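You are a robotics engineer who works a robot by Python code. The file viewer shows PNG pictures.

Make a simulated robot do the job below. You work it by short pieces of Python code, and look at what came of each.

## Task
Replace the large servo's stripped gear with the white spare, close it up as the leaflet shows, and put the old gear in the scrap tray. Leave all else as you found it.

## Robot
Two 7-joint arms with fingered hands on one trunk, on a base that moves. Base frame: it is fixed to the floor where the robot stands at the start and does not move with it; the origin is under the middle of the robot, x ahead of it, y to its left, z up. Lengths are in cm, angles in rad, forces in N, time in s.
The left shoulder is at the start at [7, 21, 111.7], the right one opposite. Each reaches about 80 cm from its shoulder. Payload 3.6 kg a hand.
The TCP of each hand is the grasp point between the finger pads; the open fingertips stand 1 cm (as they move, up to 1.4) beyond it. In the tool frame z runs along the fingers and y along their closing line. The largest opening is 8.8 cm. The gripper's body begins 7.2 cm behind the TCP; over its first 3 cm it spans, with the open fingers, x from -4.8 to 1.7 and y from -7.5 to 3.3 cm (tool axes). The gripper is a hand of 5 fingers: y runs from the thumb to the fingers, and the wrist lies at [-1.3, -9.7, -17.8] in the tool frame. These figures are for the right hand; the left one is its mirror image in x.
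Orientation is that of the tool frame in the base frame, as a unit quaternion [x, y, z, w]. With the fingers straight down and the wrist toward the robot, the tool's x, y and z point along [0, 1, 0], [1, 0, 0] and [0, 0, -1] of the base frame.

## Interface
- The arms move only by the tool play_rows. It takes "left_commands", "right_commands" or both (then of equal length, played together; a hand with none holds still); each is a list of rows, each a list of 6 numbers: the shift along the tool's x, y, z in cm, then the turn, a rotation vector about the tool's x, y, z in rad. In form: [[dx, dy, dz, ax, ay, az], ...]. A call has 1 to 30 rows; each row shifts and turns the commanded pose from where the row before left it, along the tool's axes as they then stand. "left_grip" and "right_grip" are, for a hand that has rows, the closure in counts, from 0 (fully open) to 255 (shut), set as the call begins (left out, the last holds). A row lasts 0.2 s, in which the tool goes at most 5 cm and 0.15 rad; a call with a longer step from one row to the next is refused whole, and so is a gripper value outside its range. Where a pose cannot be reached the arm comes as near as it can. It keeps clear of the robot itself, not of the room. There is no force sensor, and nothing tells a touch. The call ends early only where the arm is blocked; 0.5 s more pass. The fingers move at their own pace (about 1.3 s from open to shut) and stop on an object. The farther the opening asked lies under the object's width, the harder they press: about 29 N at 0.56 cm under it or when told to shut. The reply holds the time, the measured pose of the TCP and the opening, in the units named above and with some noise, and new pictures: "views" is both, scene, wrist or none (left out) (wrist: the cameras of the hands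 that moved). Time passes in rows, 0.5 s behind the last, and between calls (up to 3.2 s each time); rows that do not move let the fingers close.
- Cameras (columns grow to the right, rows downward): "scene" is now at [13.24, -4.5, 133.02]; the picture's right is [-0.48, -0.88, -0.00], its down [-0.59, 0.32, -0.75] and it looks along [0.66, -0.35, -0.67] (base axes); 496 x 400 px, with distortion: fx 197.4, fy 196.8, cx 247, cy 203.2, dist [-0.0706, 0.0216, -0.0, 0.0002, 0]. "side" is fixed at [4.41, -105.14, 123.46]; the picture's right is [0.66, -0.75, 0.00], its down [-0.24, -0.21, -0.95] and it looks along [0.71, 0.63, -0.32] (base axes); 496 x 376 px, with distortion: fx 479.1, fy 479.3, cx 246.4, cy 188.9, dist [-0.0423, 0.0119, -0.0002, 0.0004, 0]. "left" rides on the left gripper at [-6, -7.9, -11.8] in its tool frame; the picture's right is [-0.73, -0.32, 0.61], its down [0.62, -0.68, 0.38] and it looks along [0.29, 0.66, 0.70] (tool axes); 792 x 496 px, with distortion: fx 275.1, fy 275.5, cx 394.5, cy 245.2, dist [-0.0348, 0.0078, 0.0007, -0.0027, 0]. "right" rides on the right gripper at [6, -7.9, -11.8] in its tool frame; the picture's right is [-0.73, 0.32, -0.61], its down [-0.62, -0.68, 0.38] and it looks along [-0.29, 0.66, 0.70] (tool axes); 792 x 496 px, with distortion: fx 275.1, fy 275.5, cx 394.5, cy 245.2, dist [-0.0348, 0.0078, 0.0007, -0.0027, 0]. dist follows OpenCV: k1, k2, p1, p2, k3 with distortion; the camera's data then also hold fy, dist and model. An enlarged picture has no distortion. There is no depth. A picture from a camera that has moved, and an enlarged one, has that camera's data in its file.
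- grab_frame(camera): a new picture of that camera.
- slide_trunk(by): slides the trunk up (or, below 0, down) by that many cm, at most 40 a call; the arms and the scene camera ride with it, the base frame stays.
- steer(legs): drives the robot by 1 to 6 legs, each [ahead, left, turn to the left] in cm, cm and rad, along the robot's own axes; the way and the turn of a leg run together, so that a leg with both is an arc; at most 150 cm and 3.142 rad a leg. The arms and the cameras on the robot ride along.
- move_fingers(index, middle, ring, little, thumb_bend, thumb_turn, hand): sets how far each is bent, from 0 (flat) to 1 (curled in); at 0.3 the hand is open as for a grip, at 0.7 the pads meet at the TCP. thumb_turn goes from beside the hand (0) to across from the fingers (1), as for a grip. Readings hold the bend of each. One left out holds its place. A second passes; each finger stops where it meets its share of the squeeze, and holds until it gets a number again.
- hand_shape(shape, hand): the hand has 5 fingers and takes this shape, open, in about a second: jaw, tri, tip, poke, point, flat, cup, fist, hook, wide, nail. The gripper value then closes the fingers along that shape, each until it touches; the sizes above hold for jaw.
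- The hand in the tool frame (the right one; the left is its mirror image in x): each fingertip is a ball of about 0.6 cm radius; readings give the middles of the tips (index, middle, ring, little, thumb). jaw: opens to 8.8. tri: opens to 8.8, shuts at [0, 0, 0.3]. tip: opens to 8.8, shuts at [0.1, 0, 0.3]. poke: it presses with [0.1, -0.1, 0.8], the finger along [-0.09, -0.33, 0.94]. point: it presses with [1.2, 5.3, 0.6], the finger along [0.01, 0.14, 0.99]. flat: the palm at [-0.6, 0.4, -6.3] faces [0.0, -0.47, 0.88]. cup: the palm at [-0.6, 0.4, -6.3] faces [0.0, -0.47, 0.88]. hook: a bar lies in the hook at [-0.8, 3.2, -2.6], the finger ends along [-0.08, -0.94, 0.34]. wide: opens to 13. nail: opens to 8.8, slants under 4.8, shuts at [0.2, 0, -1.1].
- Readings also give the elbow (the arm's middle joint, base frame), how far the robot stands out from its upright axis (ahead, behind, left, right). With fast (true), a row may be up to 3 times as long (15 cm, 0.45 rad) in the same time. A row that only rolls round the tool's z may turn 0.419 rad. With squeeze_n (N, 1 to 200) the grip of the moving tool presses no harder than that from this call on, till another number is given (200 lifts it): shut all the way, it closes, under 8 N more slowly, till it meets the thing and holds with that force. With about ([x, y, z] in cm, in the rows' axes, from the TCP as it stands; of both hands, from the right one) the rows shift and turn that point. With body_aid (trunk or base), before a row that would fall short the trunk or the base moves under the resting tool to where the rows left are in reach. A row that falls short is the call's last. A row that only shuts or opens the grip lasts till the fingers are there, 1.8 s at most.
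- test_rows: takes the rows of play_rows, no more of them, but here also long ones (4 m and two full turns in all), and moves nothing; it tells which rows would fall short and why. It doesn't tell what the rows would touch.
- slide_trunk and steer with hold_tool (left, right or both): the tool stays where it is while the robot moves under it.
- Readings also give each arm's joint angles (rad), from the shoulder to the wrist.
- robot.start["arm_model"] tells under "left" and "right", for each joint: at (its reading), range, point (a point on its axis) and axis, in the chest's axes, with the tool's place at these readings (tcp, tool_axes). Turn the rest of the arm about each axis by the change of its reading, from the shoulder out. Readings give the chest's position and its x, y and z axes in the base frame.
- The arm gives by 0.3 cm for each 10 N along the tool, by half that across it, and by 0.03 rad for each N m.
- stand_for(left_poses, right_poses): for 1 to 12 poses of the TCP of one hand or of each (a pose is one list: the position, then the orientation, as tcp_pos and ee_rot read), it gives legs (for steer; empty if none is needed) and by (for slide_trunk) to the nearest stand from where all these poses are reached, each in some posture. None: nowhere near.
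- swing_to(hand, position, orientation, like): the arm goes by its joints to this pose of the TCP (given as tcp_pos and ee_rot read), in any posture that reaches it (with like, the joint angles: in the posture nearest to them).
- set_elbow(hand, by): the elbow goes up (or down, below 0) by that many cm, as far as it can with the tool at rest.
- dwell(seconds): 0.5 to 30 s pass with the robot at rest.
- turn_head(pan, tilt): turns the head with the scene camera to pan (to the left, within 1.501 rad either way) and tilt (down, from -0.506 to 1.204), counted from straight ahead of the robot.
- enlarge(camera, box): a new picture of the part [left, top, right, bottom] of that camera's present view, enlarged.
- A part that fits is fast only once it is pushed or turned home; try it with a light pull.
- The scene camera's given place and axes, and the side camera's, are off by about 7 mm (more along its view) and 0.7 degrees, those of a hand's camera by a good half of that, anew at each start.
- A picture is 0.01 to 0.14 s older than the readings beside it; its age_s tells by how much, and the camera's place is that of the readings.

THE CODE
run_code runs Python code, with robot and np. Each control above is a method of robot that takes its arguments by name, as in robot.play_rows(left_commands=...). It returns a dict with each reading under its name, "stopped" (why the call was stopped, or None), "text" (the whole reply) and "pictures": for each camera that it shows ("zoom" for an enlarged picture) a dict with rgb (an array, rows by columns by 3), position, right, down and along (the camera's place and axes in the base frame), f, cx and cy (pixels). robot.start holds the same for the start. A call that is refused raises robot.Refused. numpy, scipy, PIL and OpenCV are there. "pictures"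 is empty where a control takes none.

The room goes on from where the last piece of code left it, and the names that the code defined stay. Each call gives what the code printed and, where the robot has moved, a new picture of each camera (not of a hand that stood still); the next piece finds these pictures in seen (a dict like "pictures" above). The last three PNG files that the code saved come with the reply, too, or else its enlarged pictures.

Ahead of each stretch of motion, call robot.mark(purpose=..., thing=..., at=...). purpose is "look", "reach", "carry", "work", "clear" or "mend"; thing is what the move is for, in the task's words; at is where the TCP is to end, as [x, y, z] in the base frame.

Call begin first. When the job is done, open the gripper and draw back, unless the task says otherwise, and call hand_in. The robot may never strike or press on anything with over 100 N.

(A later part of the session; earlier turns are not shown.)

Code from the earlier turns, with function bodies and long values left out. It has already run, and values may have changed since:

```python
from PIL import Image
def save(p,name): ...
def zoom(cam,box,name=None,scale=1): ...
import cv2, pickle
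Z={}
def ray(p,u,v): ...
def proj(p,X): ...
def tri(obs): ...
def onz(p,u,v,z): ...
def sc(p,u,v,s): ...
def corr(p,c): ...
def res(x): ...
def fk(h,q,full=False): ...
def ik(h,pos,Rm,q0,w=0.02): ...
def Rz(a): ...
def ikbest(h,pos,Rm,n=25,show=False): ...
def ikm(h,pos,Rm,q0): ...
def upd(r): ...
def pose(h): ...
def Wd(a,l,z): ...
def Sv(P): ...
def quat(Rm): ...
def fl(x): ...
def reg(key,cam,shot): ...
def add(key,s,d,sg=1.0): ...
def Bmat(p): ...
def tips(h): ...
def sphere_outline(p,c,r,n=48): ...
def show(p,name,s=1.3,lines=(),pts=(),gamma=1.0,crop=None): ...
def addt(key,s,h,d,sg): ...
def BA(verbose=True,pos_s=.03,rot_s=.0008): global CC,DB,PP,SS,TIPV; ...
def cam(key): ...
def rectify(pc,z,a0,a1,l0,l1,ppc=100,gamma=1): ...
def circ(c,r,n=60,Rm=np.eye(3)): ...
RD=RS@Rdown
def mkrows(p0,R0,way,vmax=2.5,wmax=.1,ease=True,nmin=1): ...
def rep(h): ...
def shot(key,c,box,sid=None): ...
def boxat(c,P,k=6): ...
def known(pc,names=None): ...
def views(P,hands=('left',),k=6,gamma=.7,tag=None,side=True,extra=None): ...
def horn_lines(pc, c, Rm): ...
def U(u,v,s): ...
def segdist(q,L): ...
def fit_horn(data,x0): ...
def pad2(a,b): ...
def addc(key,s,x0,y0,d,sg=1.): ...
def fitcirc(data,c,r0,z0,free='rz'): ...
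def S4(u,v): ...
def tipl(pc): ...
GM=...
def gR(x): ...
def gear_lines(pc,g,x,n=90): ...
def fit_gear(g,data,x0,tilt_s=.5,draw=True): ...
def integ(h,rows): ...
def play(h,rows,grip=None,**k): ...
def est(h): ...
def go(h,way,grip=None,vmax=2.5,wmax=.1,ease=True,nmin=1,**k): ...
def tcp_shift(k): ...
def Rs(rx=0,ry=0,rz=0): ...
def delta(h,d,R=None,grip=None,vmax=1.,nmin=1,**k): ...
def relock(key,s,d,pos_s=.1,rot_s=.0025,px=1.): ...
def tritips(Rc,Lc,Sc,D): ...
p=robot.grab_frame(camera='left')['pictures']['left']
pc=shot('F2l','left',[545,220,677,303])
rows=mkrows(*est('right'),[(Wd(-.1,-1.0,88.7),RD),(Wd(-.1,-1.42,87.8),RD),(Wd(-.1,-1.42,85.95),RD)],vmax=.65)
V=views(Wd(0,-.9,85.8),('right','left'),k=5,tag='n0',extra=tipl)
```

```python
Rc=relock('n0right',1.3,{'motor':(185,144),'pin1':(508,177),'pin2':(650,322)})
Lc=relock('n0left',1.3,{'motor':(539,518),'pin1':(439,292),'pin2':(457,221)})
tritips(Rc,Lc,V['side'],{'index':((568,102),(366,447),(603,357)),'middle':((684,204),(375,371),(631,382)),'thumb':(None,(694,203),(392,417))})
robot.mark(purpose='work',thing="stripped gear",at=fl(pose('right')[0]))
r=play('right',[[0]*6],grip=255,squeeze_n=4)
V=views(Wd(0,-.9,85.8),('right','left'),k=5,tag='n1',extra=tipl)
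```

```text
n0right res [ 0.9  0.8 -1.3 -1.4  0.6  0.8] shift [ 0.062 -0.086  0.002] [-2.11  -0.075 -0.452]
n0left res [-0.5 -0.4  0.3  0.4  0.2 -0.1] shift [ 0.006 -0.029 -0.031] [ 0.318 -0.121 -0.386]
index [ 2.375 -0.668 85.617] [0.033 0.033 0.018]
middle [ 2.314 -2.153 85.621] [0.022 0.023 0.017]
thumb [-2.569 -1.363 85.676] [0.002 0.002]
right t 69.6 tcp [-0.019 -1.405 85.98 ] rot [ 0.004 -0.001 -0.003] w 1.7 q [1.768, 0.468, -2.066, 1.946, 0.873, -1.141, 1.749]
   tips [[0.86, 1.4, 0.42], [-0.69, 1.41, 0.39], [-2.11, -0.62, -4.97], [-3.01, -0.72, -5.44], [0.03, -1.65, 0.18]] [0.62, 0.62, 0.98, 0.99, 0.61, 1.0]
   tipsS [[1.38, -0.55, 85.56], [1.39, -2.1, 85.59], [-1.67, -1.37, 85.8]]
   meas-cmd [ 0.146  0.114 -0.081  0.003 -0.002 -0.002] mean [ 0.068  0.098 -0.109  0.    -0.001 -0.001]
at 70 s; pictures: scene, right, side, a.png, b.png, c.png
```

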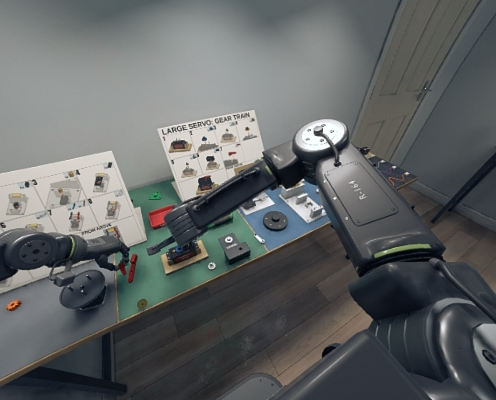

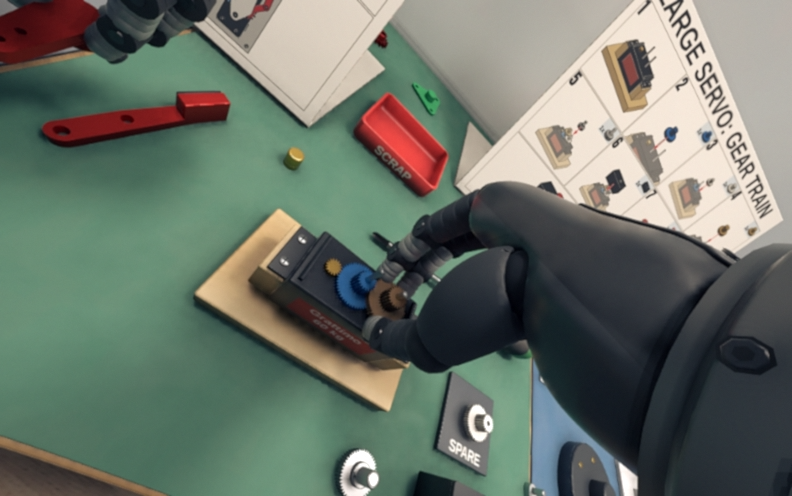

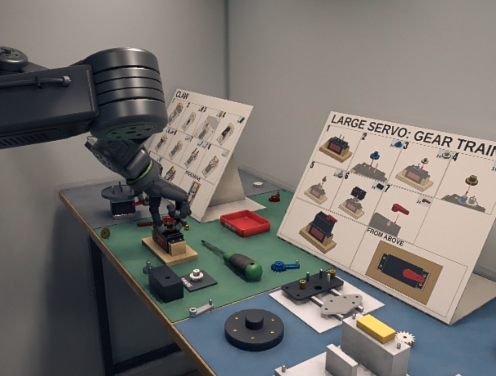

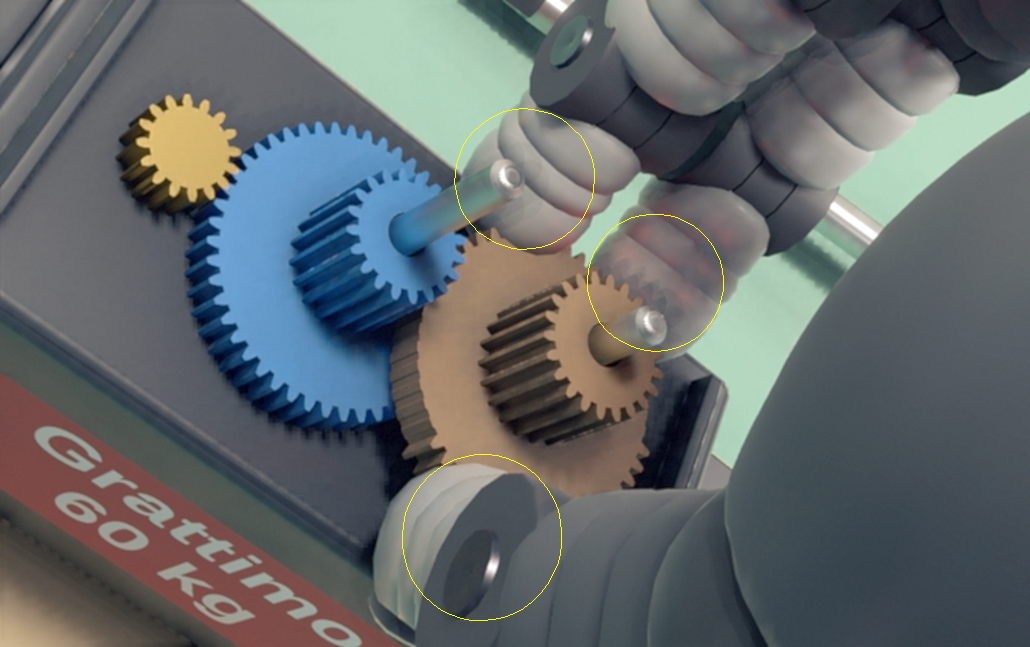

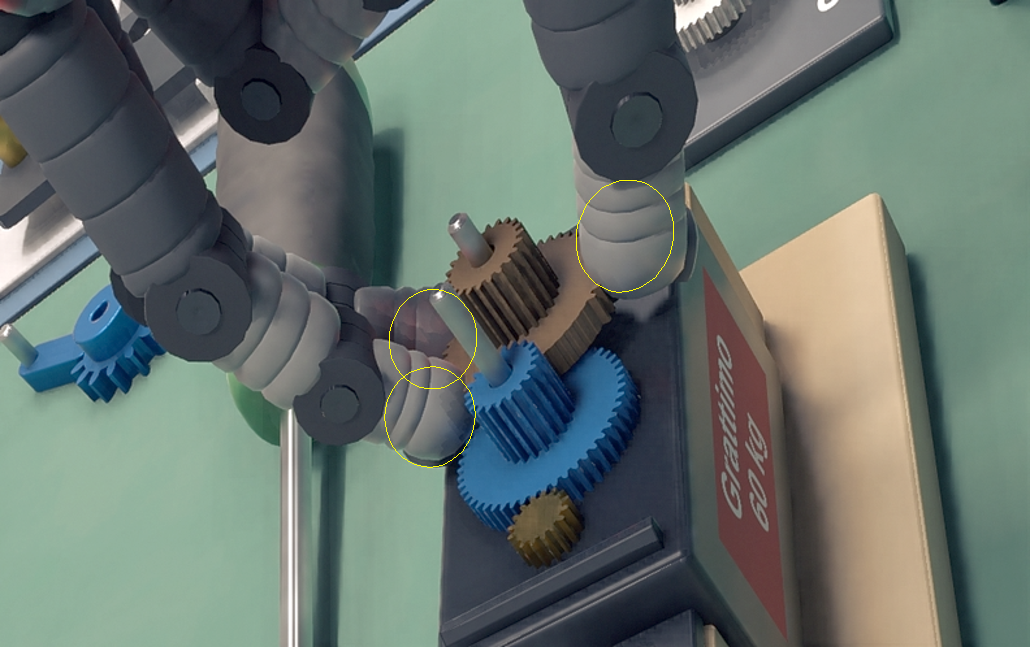

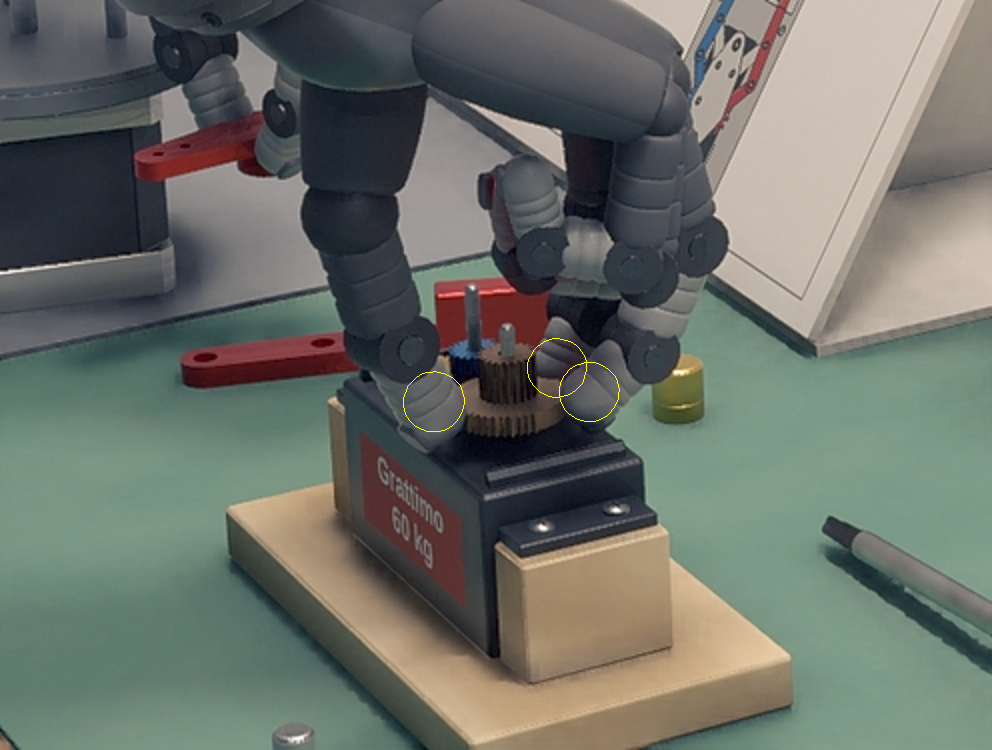

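```python
WH_GRIP=est('right')
robot.mark(purpose='carry',thing="stripped gear",at=fl(Wd(19,1.5,82.5)))
r=delta('right',(0,0,1.6),vmax=.3)
V=views(Wd(0,-.9,86.8),('right','left'),k=5,tag='n2',extra=tipl)
```

```text
right t 71.4 tcp [-0.013 -1.352 87.39 ] rot [ 0.004 -0.001 -0.003] w 1.63 q [1.794, 0.478, -2.046, 1.958, 0.909, -1.155, 1.726]
   tips [[0.67, 1.39, 0.38], [-0.69, 1.41, 0.39], [-2.1, -0.49, -5.23], [-3.1, -0.59, -5.7], [-0.02, -1.64, 0.24]] [0.62, 0.62, 0.99, 1.0, 0.61, 1.0]
   tipsS [[1.38, -0.68, 87.01], [1.4, -2.04, 87.0], [-1.65, -1.37, 87.15]]
   meas-cmd [ 0.15   0.167 -0.271  0.003 -0.002 -0.002] mean [ 0.066  0.108 -0.13   0.001 -0.001 -0.002]
at 71 s; pictures: scene, right, side, a.png, b.png, c.png
```

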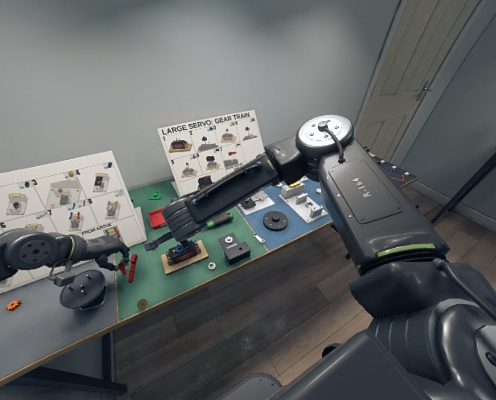

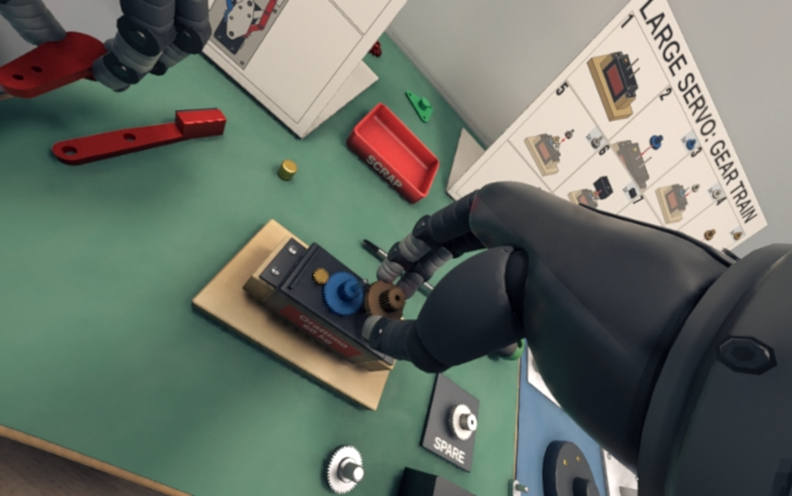

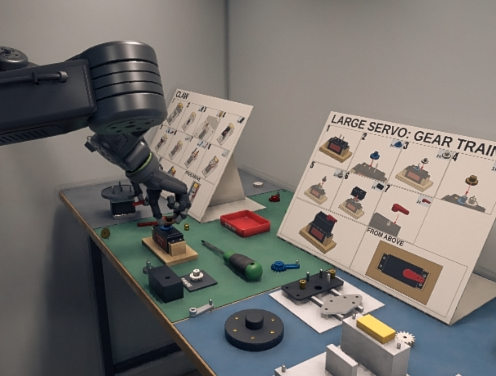

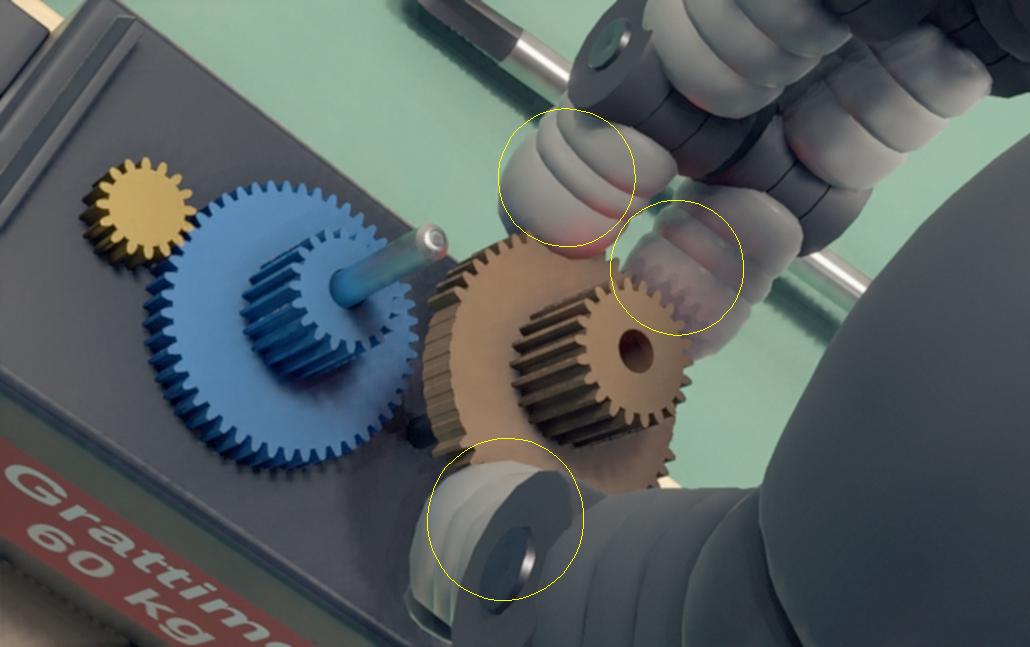

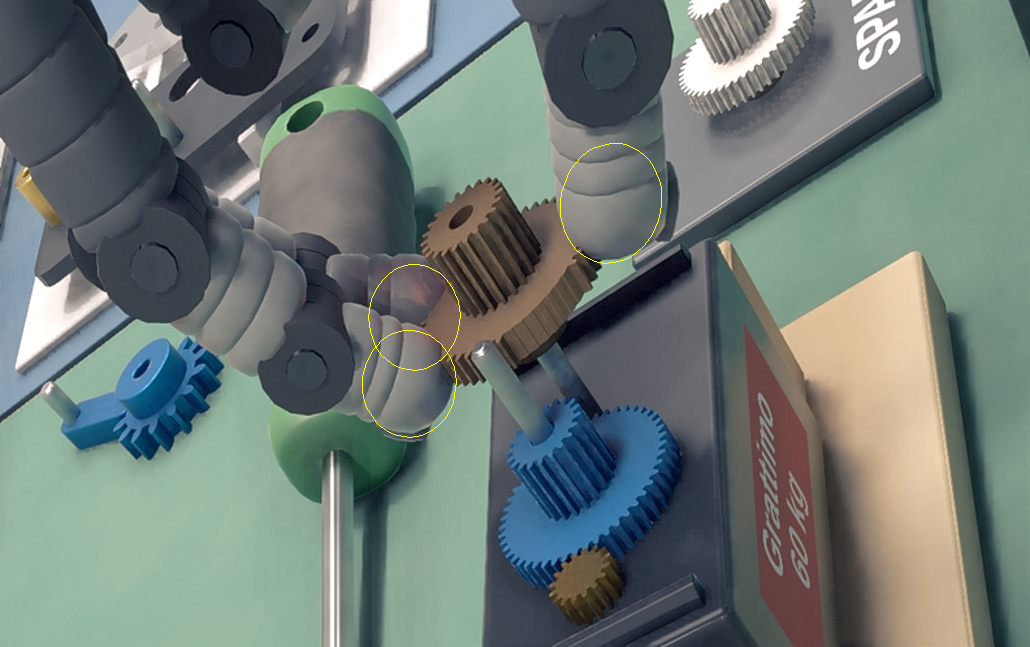

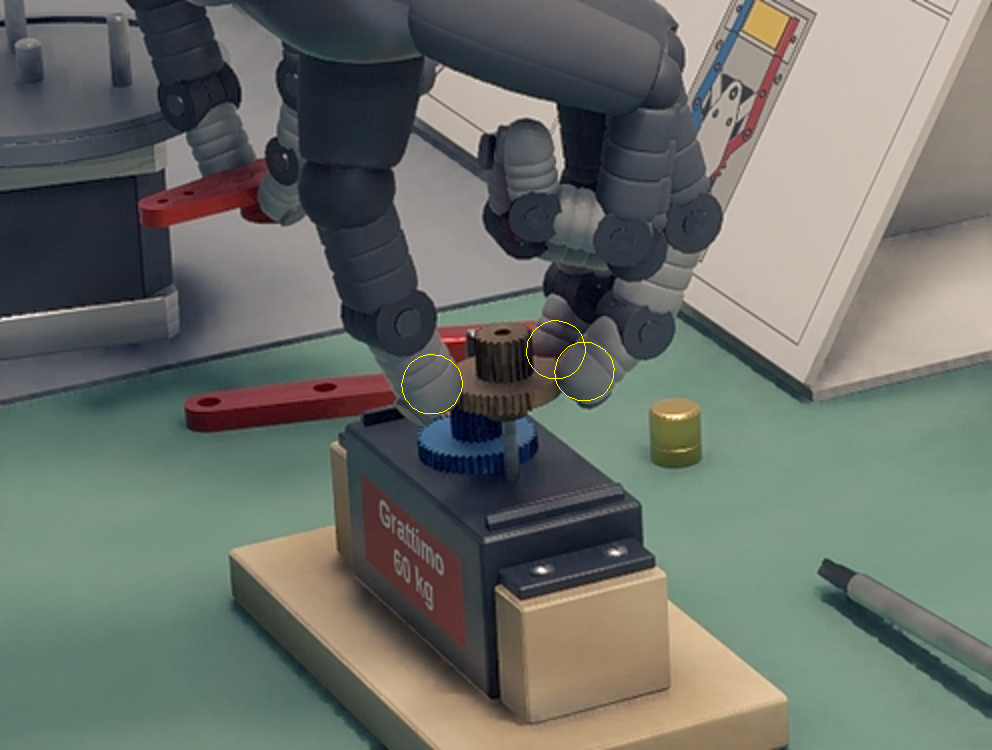

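```python
r=delta('right',(0,0,1.6),vmax=.4)
V=views(Wd(0,-.9,87.3),('right','left'),k=5,tag='n3')
for n,a,b in [('FL',(597,165),(118,355)),('BL',(683,164),(66,252)),('BR',(751,268),(188,152)),('FR',(667,288),(266,252))]:
    X,e=tri([(cam('R3b'),)+U(*a,1.3),(cam('L3b'),)+U(*b,1.3)]);print(n,Sv(X),e)
```

```text
right t 73.1 tcp [-0.021 -1.395 89.1  ] rot [ 0.004 -0.001 -0.003] w 0.02 q [1.824, 0.489, -2.023, 1.969, 0.951, -1.171, 1.698]
   tips [[0.75, 0.28, 0.43], [-0.72, 0.29, 0.26], [-2.09, -0.6, -4.57], [-3.17, -0.67, -5.22], [0.03, -0.56, 0.33]] [0.69, 0.71, 0.95, 0.96, 0.7, 1.0]
   tipsS [[0.26, -0.64, 88.67], [0.27, -2.12, 88.84], [-0.58, -1.36, 88.77]]
   meas-cmd [ 0.139  0.122 -0.161  0.003 -0.002 -0.002] mean [ 0.078  0.103 -0.15   0.001 -0.002 -0.002]
FL [15.746  5.877 82.766] [0. 0.]
BL [23.387  6.35  82.446] [0.037 0.037]
BR [23.254 -3.217 82.791] [0.006 0.006]
FR [15.519 -3.685 82.518] [0.17 0.17]
at 73 s; pictures: scene, right, side, a.png, b.png, c.png
```

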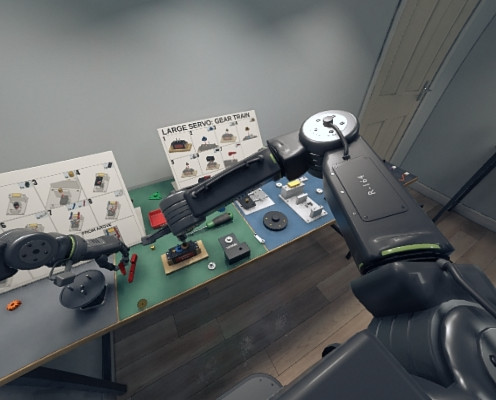

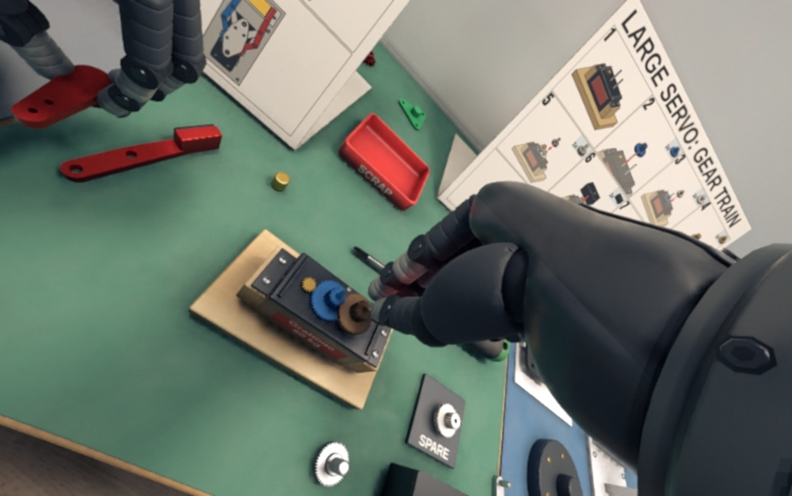

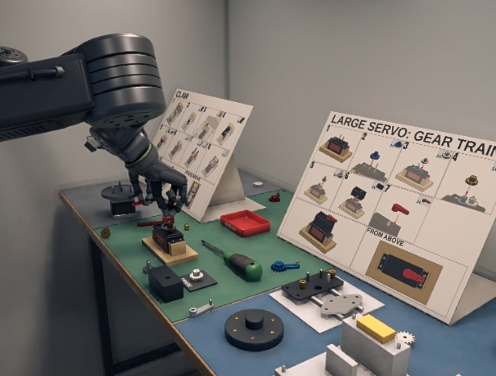

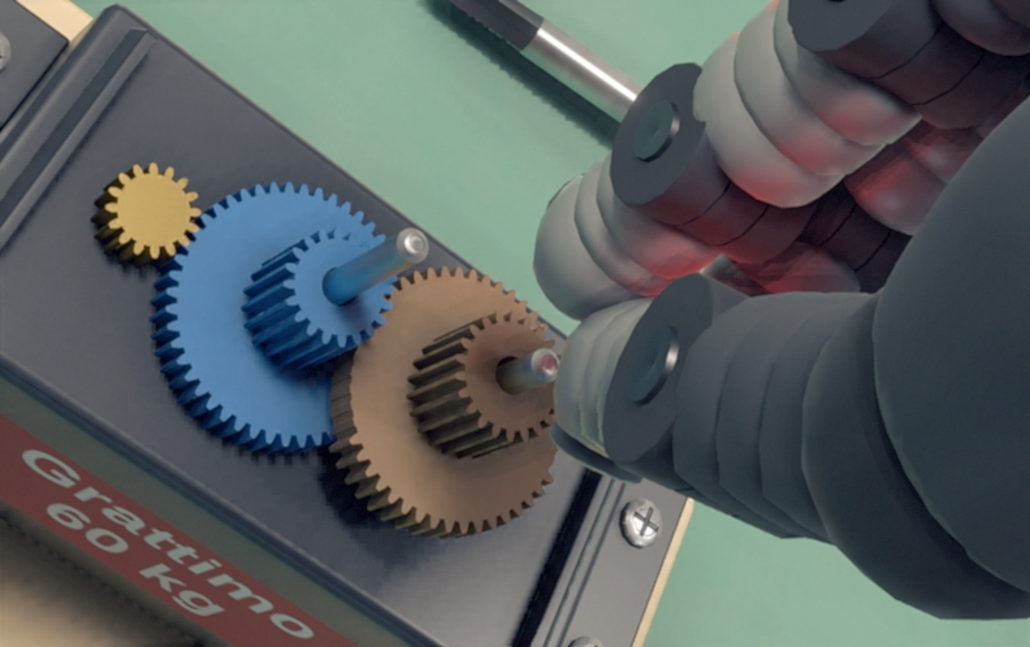

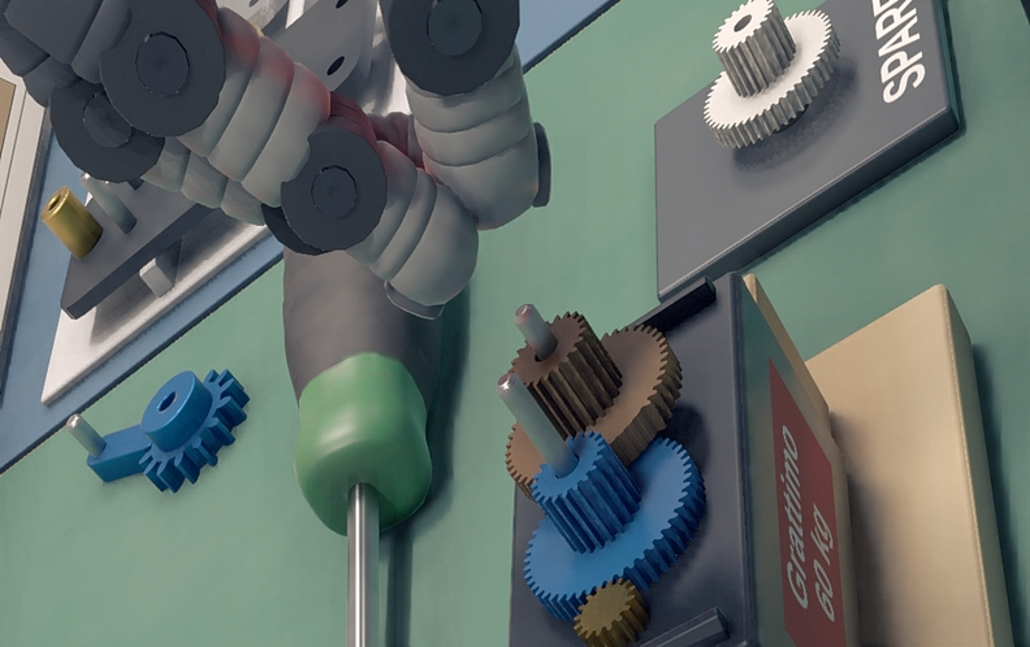

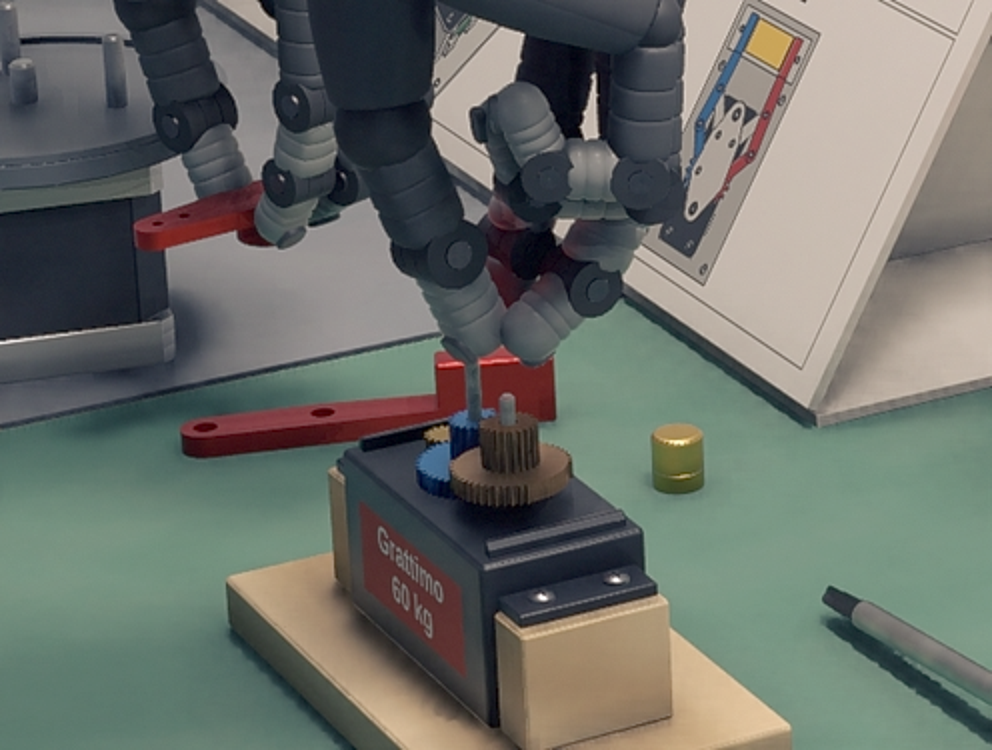

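```python
robot.mark(purpose='mend',thing="stripped gear",at=fl(Wd(-.1,-1.42,85.8)))
rows=[[0]*6]+mkrows(*est('right'),[(Wd(-.14,-1.42,85.82),Rs(0,-.035,0))],vmax=.65)
r=play('right',rows,grip=150)
V=views(Wd(0,-.9,85.8),('right','left'),k=5,tag='n4',extra=tipl)
```

```text
right t 76.4 tcp [-0.091 -1.518 85.75 ] rot [ 0.001 -0.036  0.003] w 3.58 q [1.763, 0.471, -2.073, 1.965, 0.82, -1.157, 1.78]
   tips [[0.73, 2.44, 0.3], [-0.7, 2.44, 0.3], [-2.11, -0.59, -4.64], [-3.17, -0.67, -5.22], [-0.09, -2.52, 0.24]] [0.54, 0.53, 0.95, 0.96, 0.55, 1.0]
   tipsS [[2.36, -0.78, 85.54], [2.36, -2.21, 85.54], [-2.6, -1.61, 85.42]]
   meas-cmd [ 0.132  0.008 -0.22   0.001 -0.002  0.001] mean [ 0.107  0.099 -0.165  0.001 -0.002 -0.002]
at 76 s; pictures: scene, right, side, a.png, b.png, c.png
```

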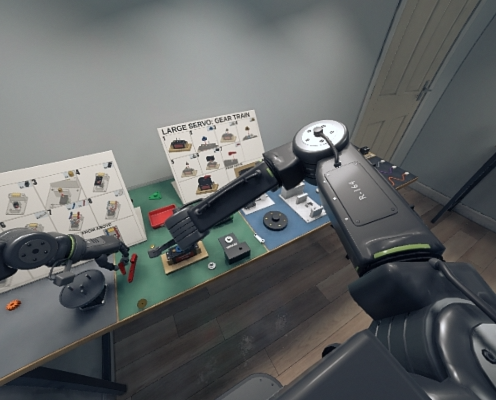

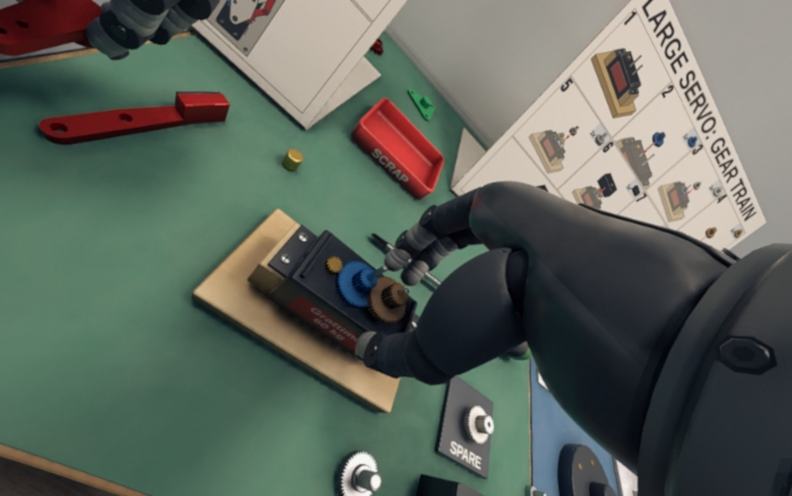

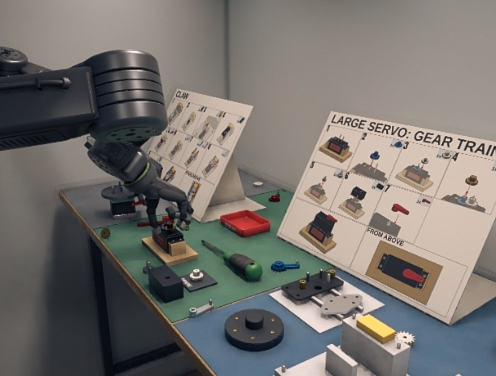

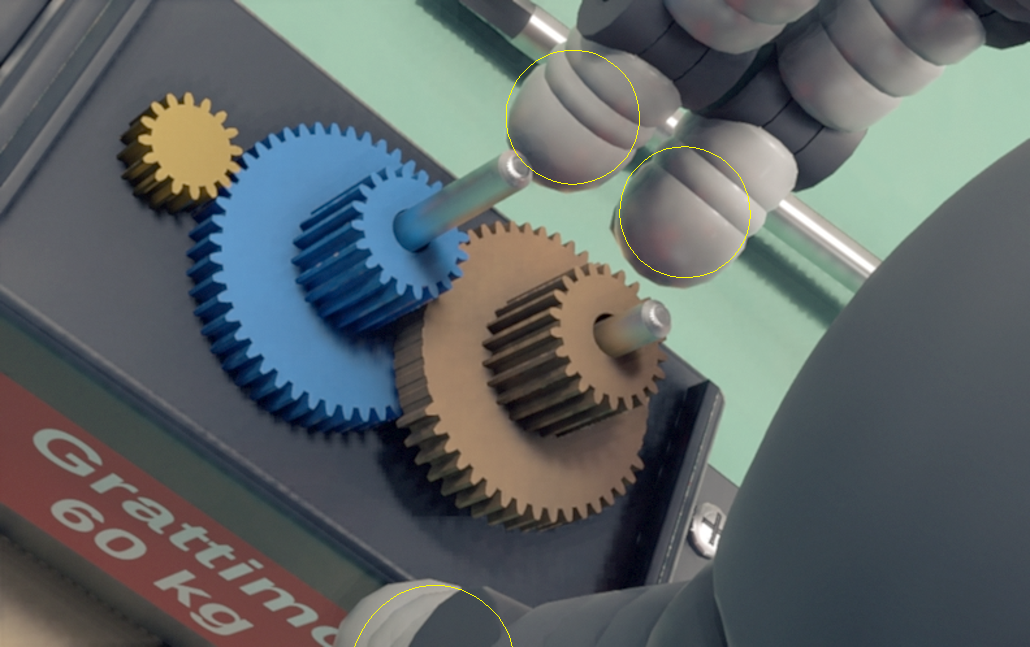

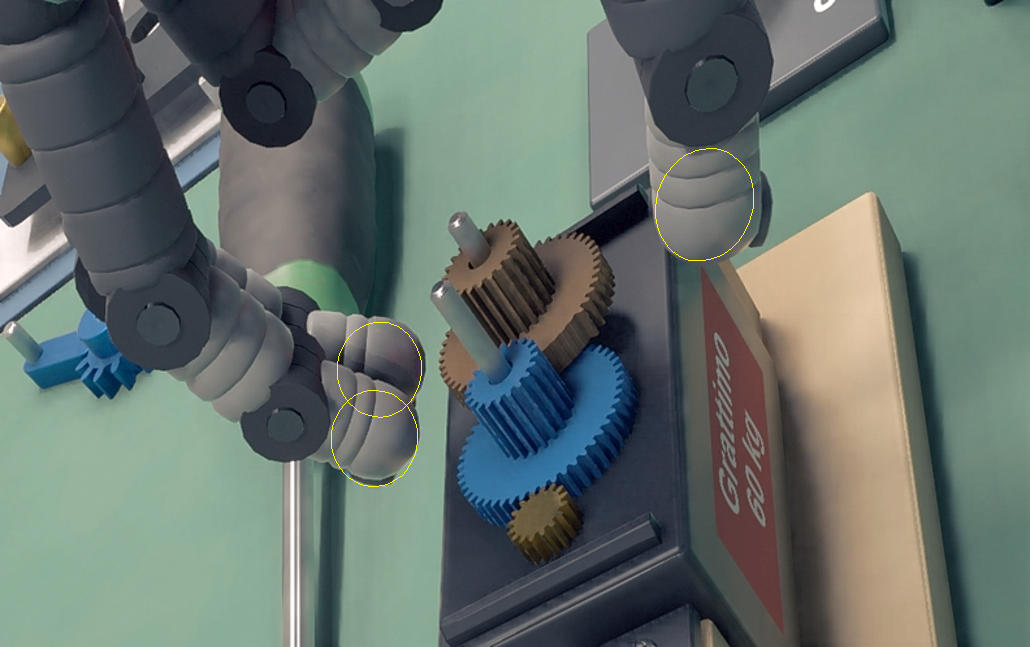

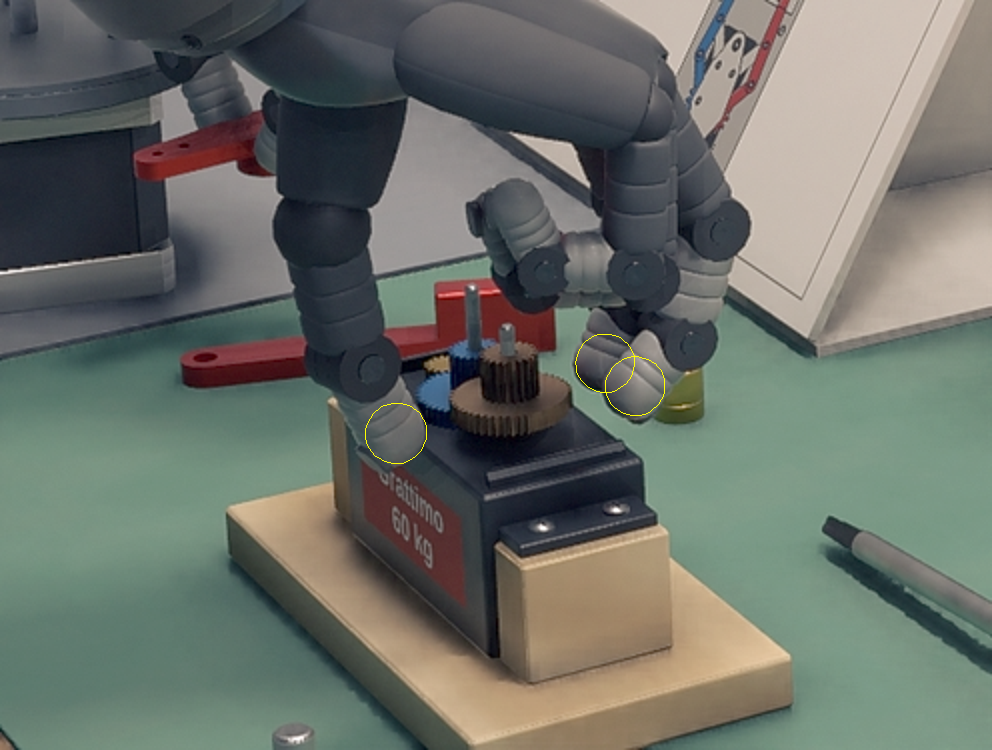

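```python
r=play('right',[[0]*6],grip=255,squeeze_n=6)
RB=boxat('right',pose('right')[0]+[0,0,-.2],6);g0=zoom('right',RB)
robot.mark(purpose='carry',thing="stripped gear",at=fl(Wd(19,1.5,82.5)))
r=delta('right',(0,.04,1.7),vmax=.35)
g1=zoom('right',RB)
V=views(Wd(0,-.9,86.8),('right','left'),k=5,tag='n5',extra=tipl)
Image.fromarray(np.concatenate([g0['rgb'][:,150:650],g1['rgb'][:,150:650]],1).astype(np.uint8)).save('a.png')
```

```text
right t 78.0 tcp [-0.083 -1.547 85.76 ] rot [ 0.    -0.033  0.003] w 1.64 q [1.765, 0.471, -2.073, 1.967, 0.822, -1.157, 1.778]
   tips [[0.74, 1.44, 0.46], [-0.73, 1.44, 0.32], [-2.11, -0.55, -5.04], [-2.99, -0.69, -5.53], [0.04, -1.58, 0.28]] [0.61, 0.63, 0.99, 1.0, 0.62, 1.0]
   tipsS [[1.37, -0.8, 85.35], [1.37, -2.27, 85.49], [-1.65, -1.51, 85.43]]
   meas-cmd [ 0.14  -0.021 -0.21   0.001  0.001  0.001] mean [ 0.133  0.095 -0.176  0.001 -0.001 -0.001]
right t 79.7 tcp [ 0.012 -1.366 87.41 ] rot [ 0.    -0.033  0.003] w 1.67 q [1.792, 0.48, -2.051, 1.977, 0.864, -1.171, 1.752]
   tips [[0.73, 1.37, 0.35], [-0.73, 1.44, 0.32], [-2.05, -0.53, -5.33], [-3.03, -0.52, -5.83], [0.04, -1.58, 0.28]] [0.62, 0.63, 1.0, 1.0, 0.62, 1.0]
   tipsS [[1.39, -0.63, 87.11], [1.46, -2.09, 87.14], [-1.56, -1.33, 87.08]]
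   meas-cmd [ 0.232  0.118 -0.26   0.001  0.001  0.001] mean [ 0.146  0.098 -0.179  0.002 -0.001 -0.001]
at 80 s; pictures: scene, right, side, b.png, c.png, a.png
```

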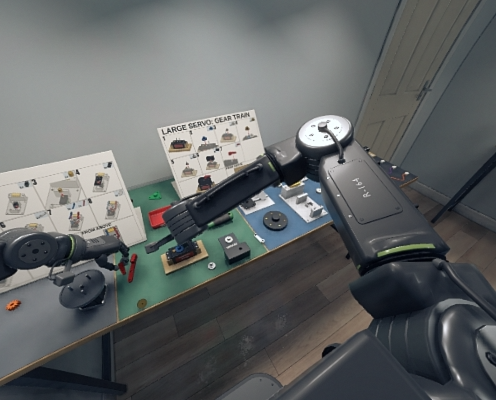

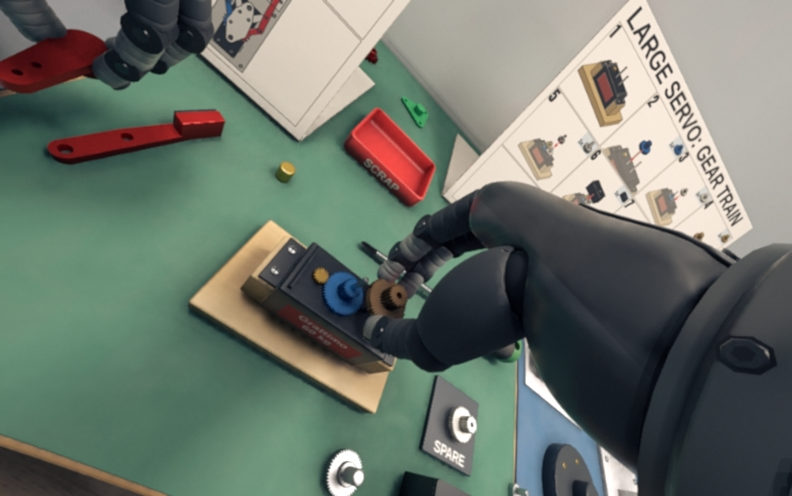

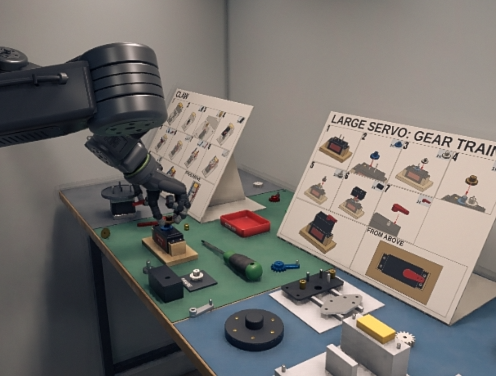

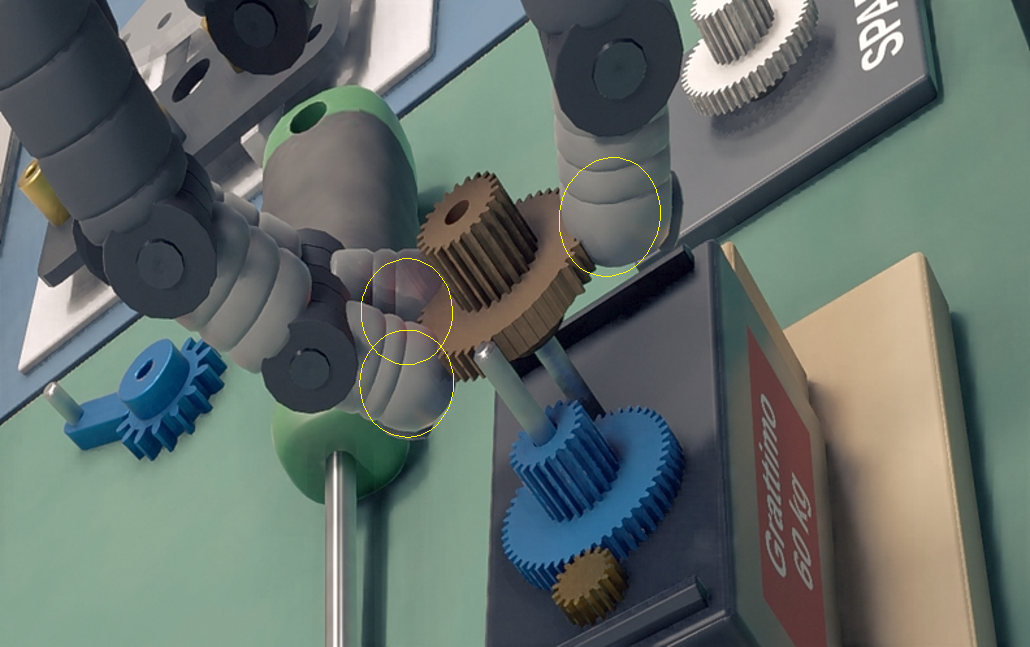

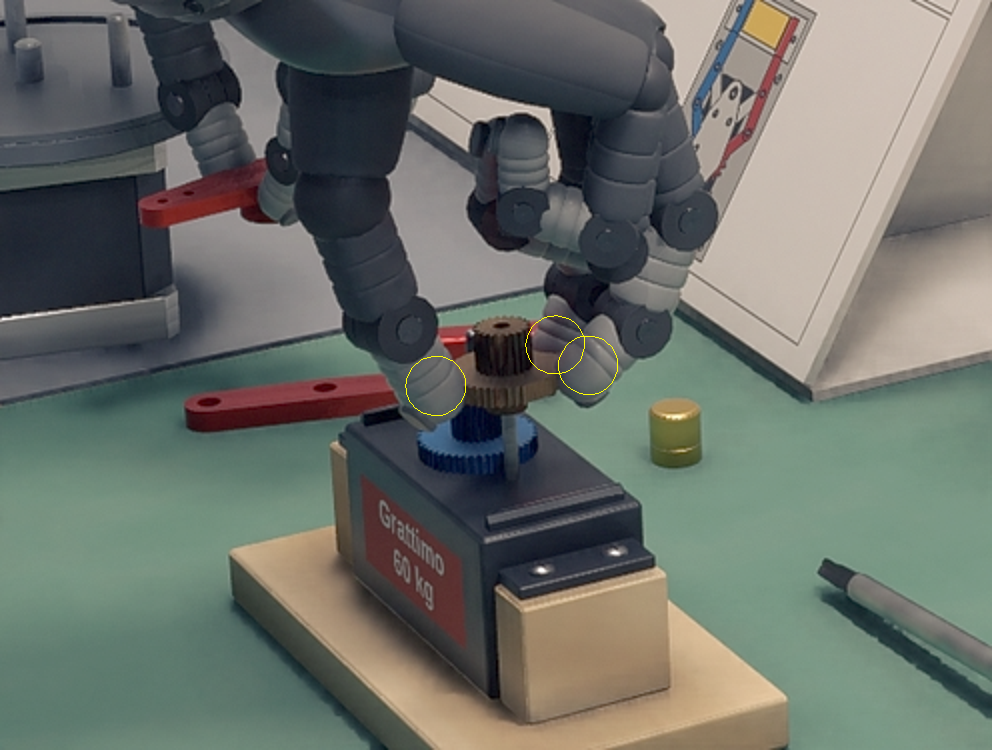

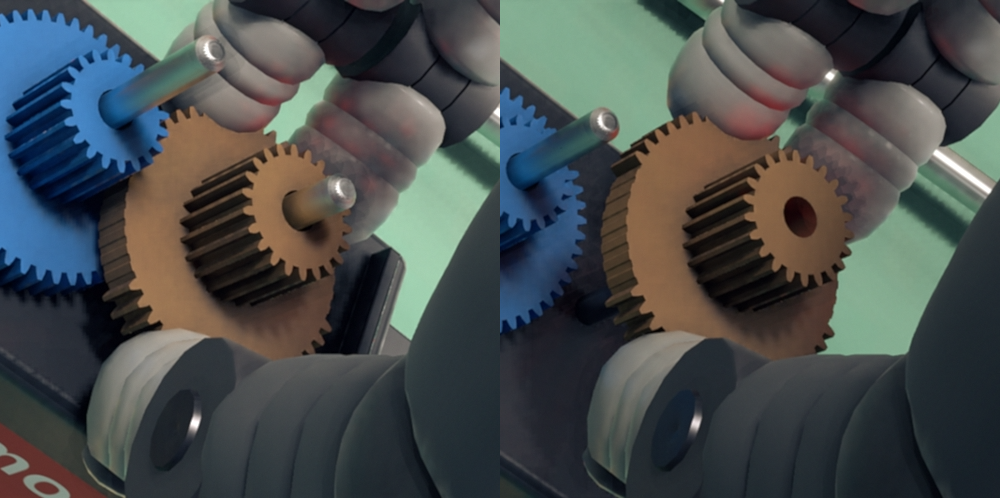

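```python
show(V['right'],'a.png',1.3,gamma=.7,pts=known(V['right']))
pc=shot('n5s6','side',boxat('side',Wd(0,-1.4,87)));show(pc,'b.png',6,gamma=.6,crop=(170,130,330,250),pts=known(pc))
pc=shot('n5l6','left',boxat('left',Wd(0,-1.4,87)),'n5left');show(pc,'c.png',2.5,gamma=.6,crop=(200,100,600,400),pts=known(pc))
```

```text
at 80 s; pictures: a.png, b.png, c.png
```

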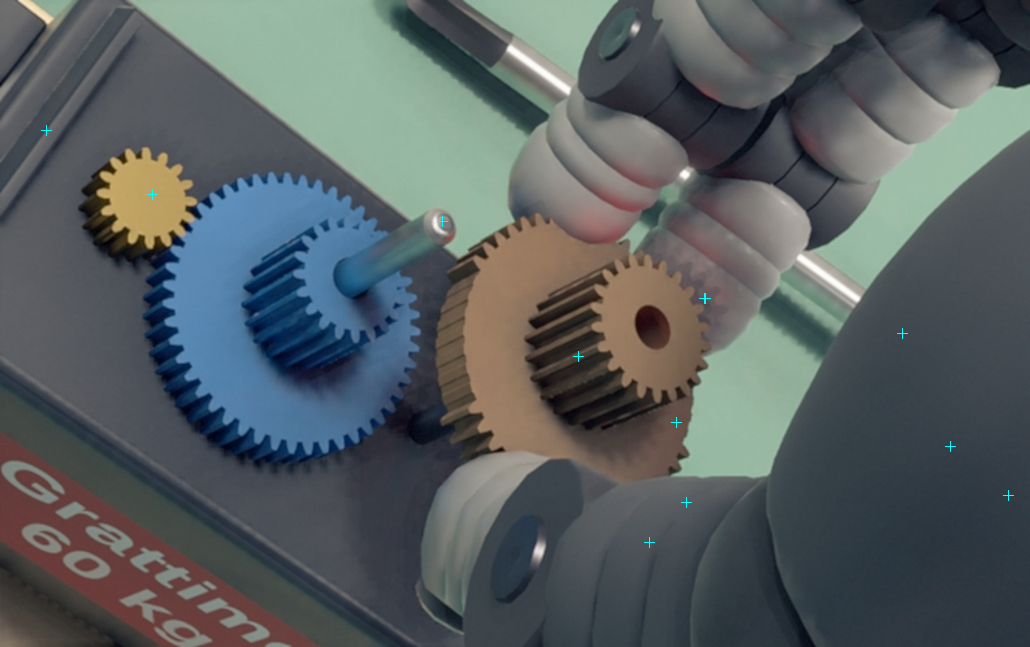

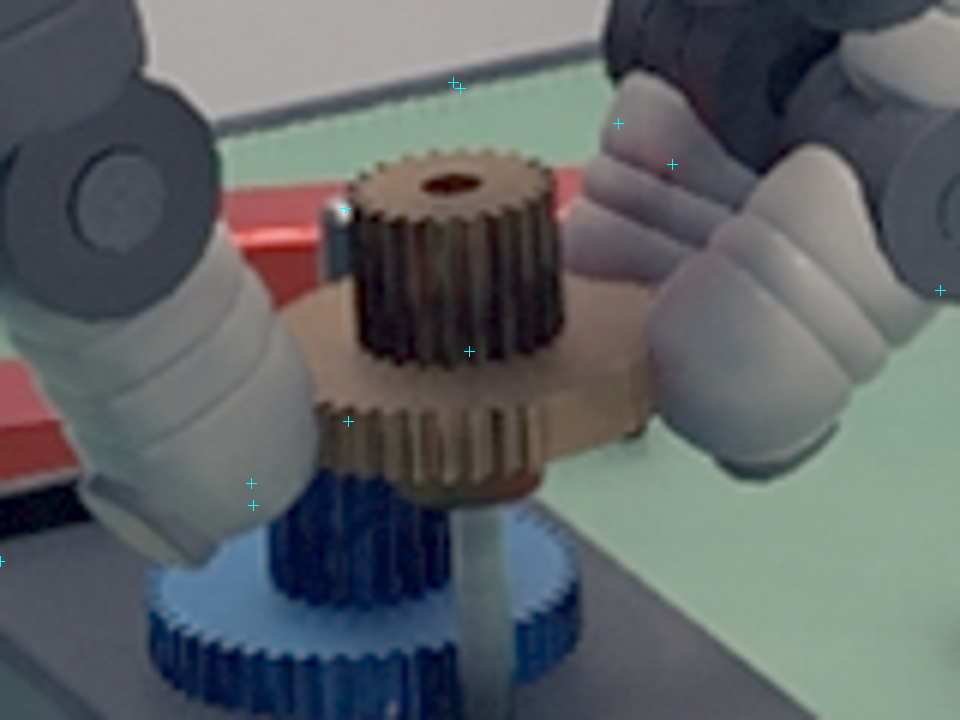

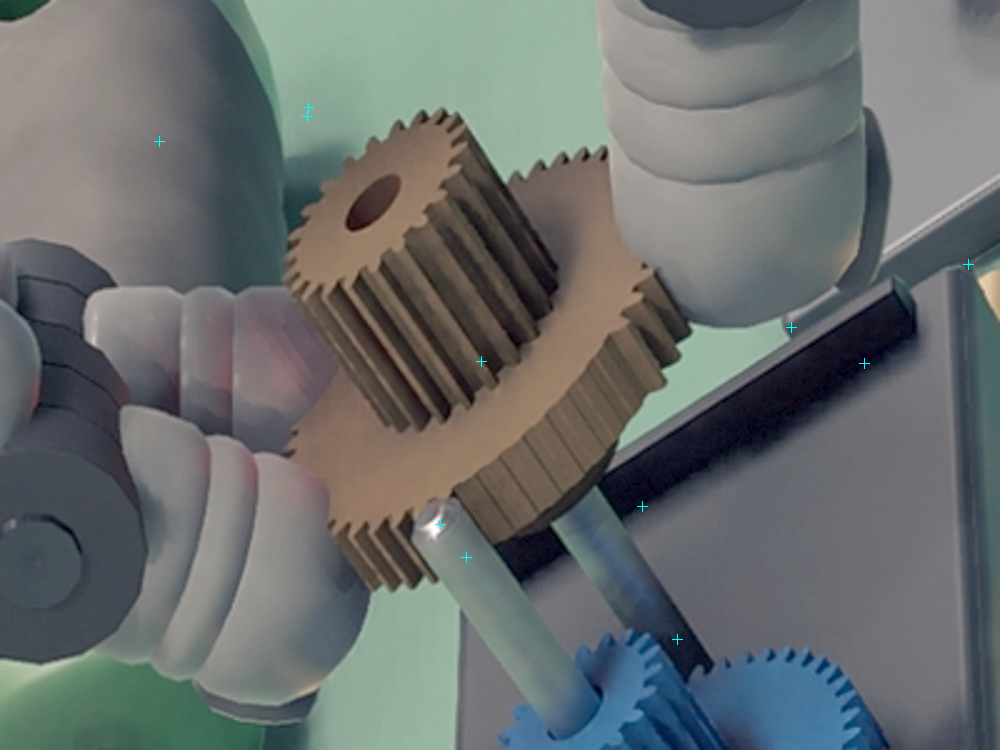

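```python
def UC(u,v,s,x0,y0): return ((u+.5)/s-.5+x0,(v+.5)/s-.5+y0)
Rc=relock('n5right',1.3,{'motor':(145,198),'pin1':(441,225)})
Lc=relock('n5l6',2.5,{'pin1':(435+500,520+250)})
Sc=cam('n5s6')
X,e=tri([(Rc,)+U(652,327,1.3),(Lc,)+UC(374,202,2.5,200,100),(Sc,)+UC(451,184,6,170,130)]);print(Sv(X),e,Sv(PP['pin2']))
def off(q,s,x0,y0): return [(u+x0*s,v+y0*s) for u,v in q]
GM['white']={'hb':(.45,0),'wb':(1.25,.53),'wt':(1.25,.95),'pb':(.6,.95),'top':(.6,1.83)}
x=fit_gear('white',[(Rc,1.3,{'c':(652,327),'top':[(592,325),(640,254),(710,340),(660,400)],'wt':[(540,214),(480,250),(489,432),(688,450)],'pb':[(526,360),(545,400),(590,428)],'wb':[(448,272),(440,415)]}),
 (Lc,2.5,{'c':(874,452),'top':off([(283,275),(442,108),(400,250)],2.5,200,100),'wt':off([(288,447),(330,525),(580,147),(645,265)],2.5,200,100),'wb':off([(385,592),(690,325),(665,380)],2.5,200,100),'pb':off([(405,432),(490,385),(556,275)],2.5,200,100)}),
 (Sc,6,{'c':(451+1020,184+780),'wt':off([(330,403),(440,412),(520,402)],6,170,130),'wb':off([(340,473),(440,483),(640,437)],6,170,130),'pb':off([(460,368)],6,170,130)})],[0,-1.4,86.4,0,0],draw=False)
```

```text
n5right res [ 1.  0. -1. -0.] shift [ 0.115 -0.044 -0.101] [-0.643 -0.816 -0.328]
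n5l6 res [0. 0.] shift [-0.013  0.012 -0.027] [ 0.348  0.19  -0.084]
[-0.092 -1.385 88.12 ] [0.006 0.004 0.008] [-0.058 -1.425 87.106]
white bottom [-0.109 -1.378 86.289] tilt about a,l [0.01  0.017] rms 0.99 sd [0.017 0.019 0.006 0.01  0.01 ]
at 80 s; pictures: none, as the robot has not moved
```

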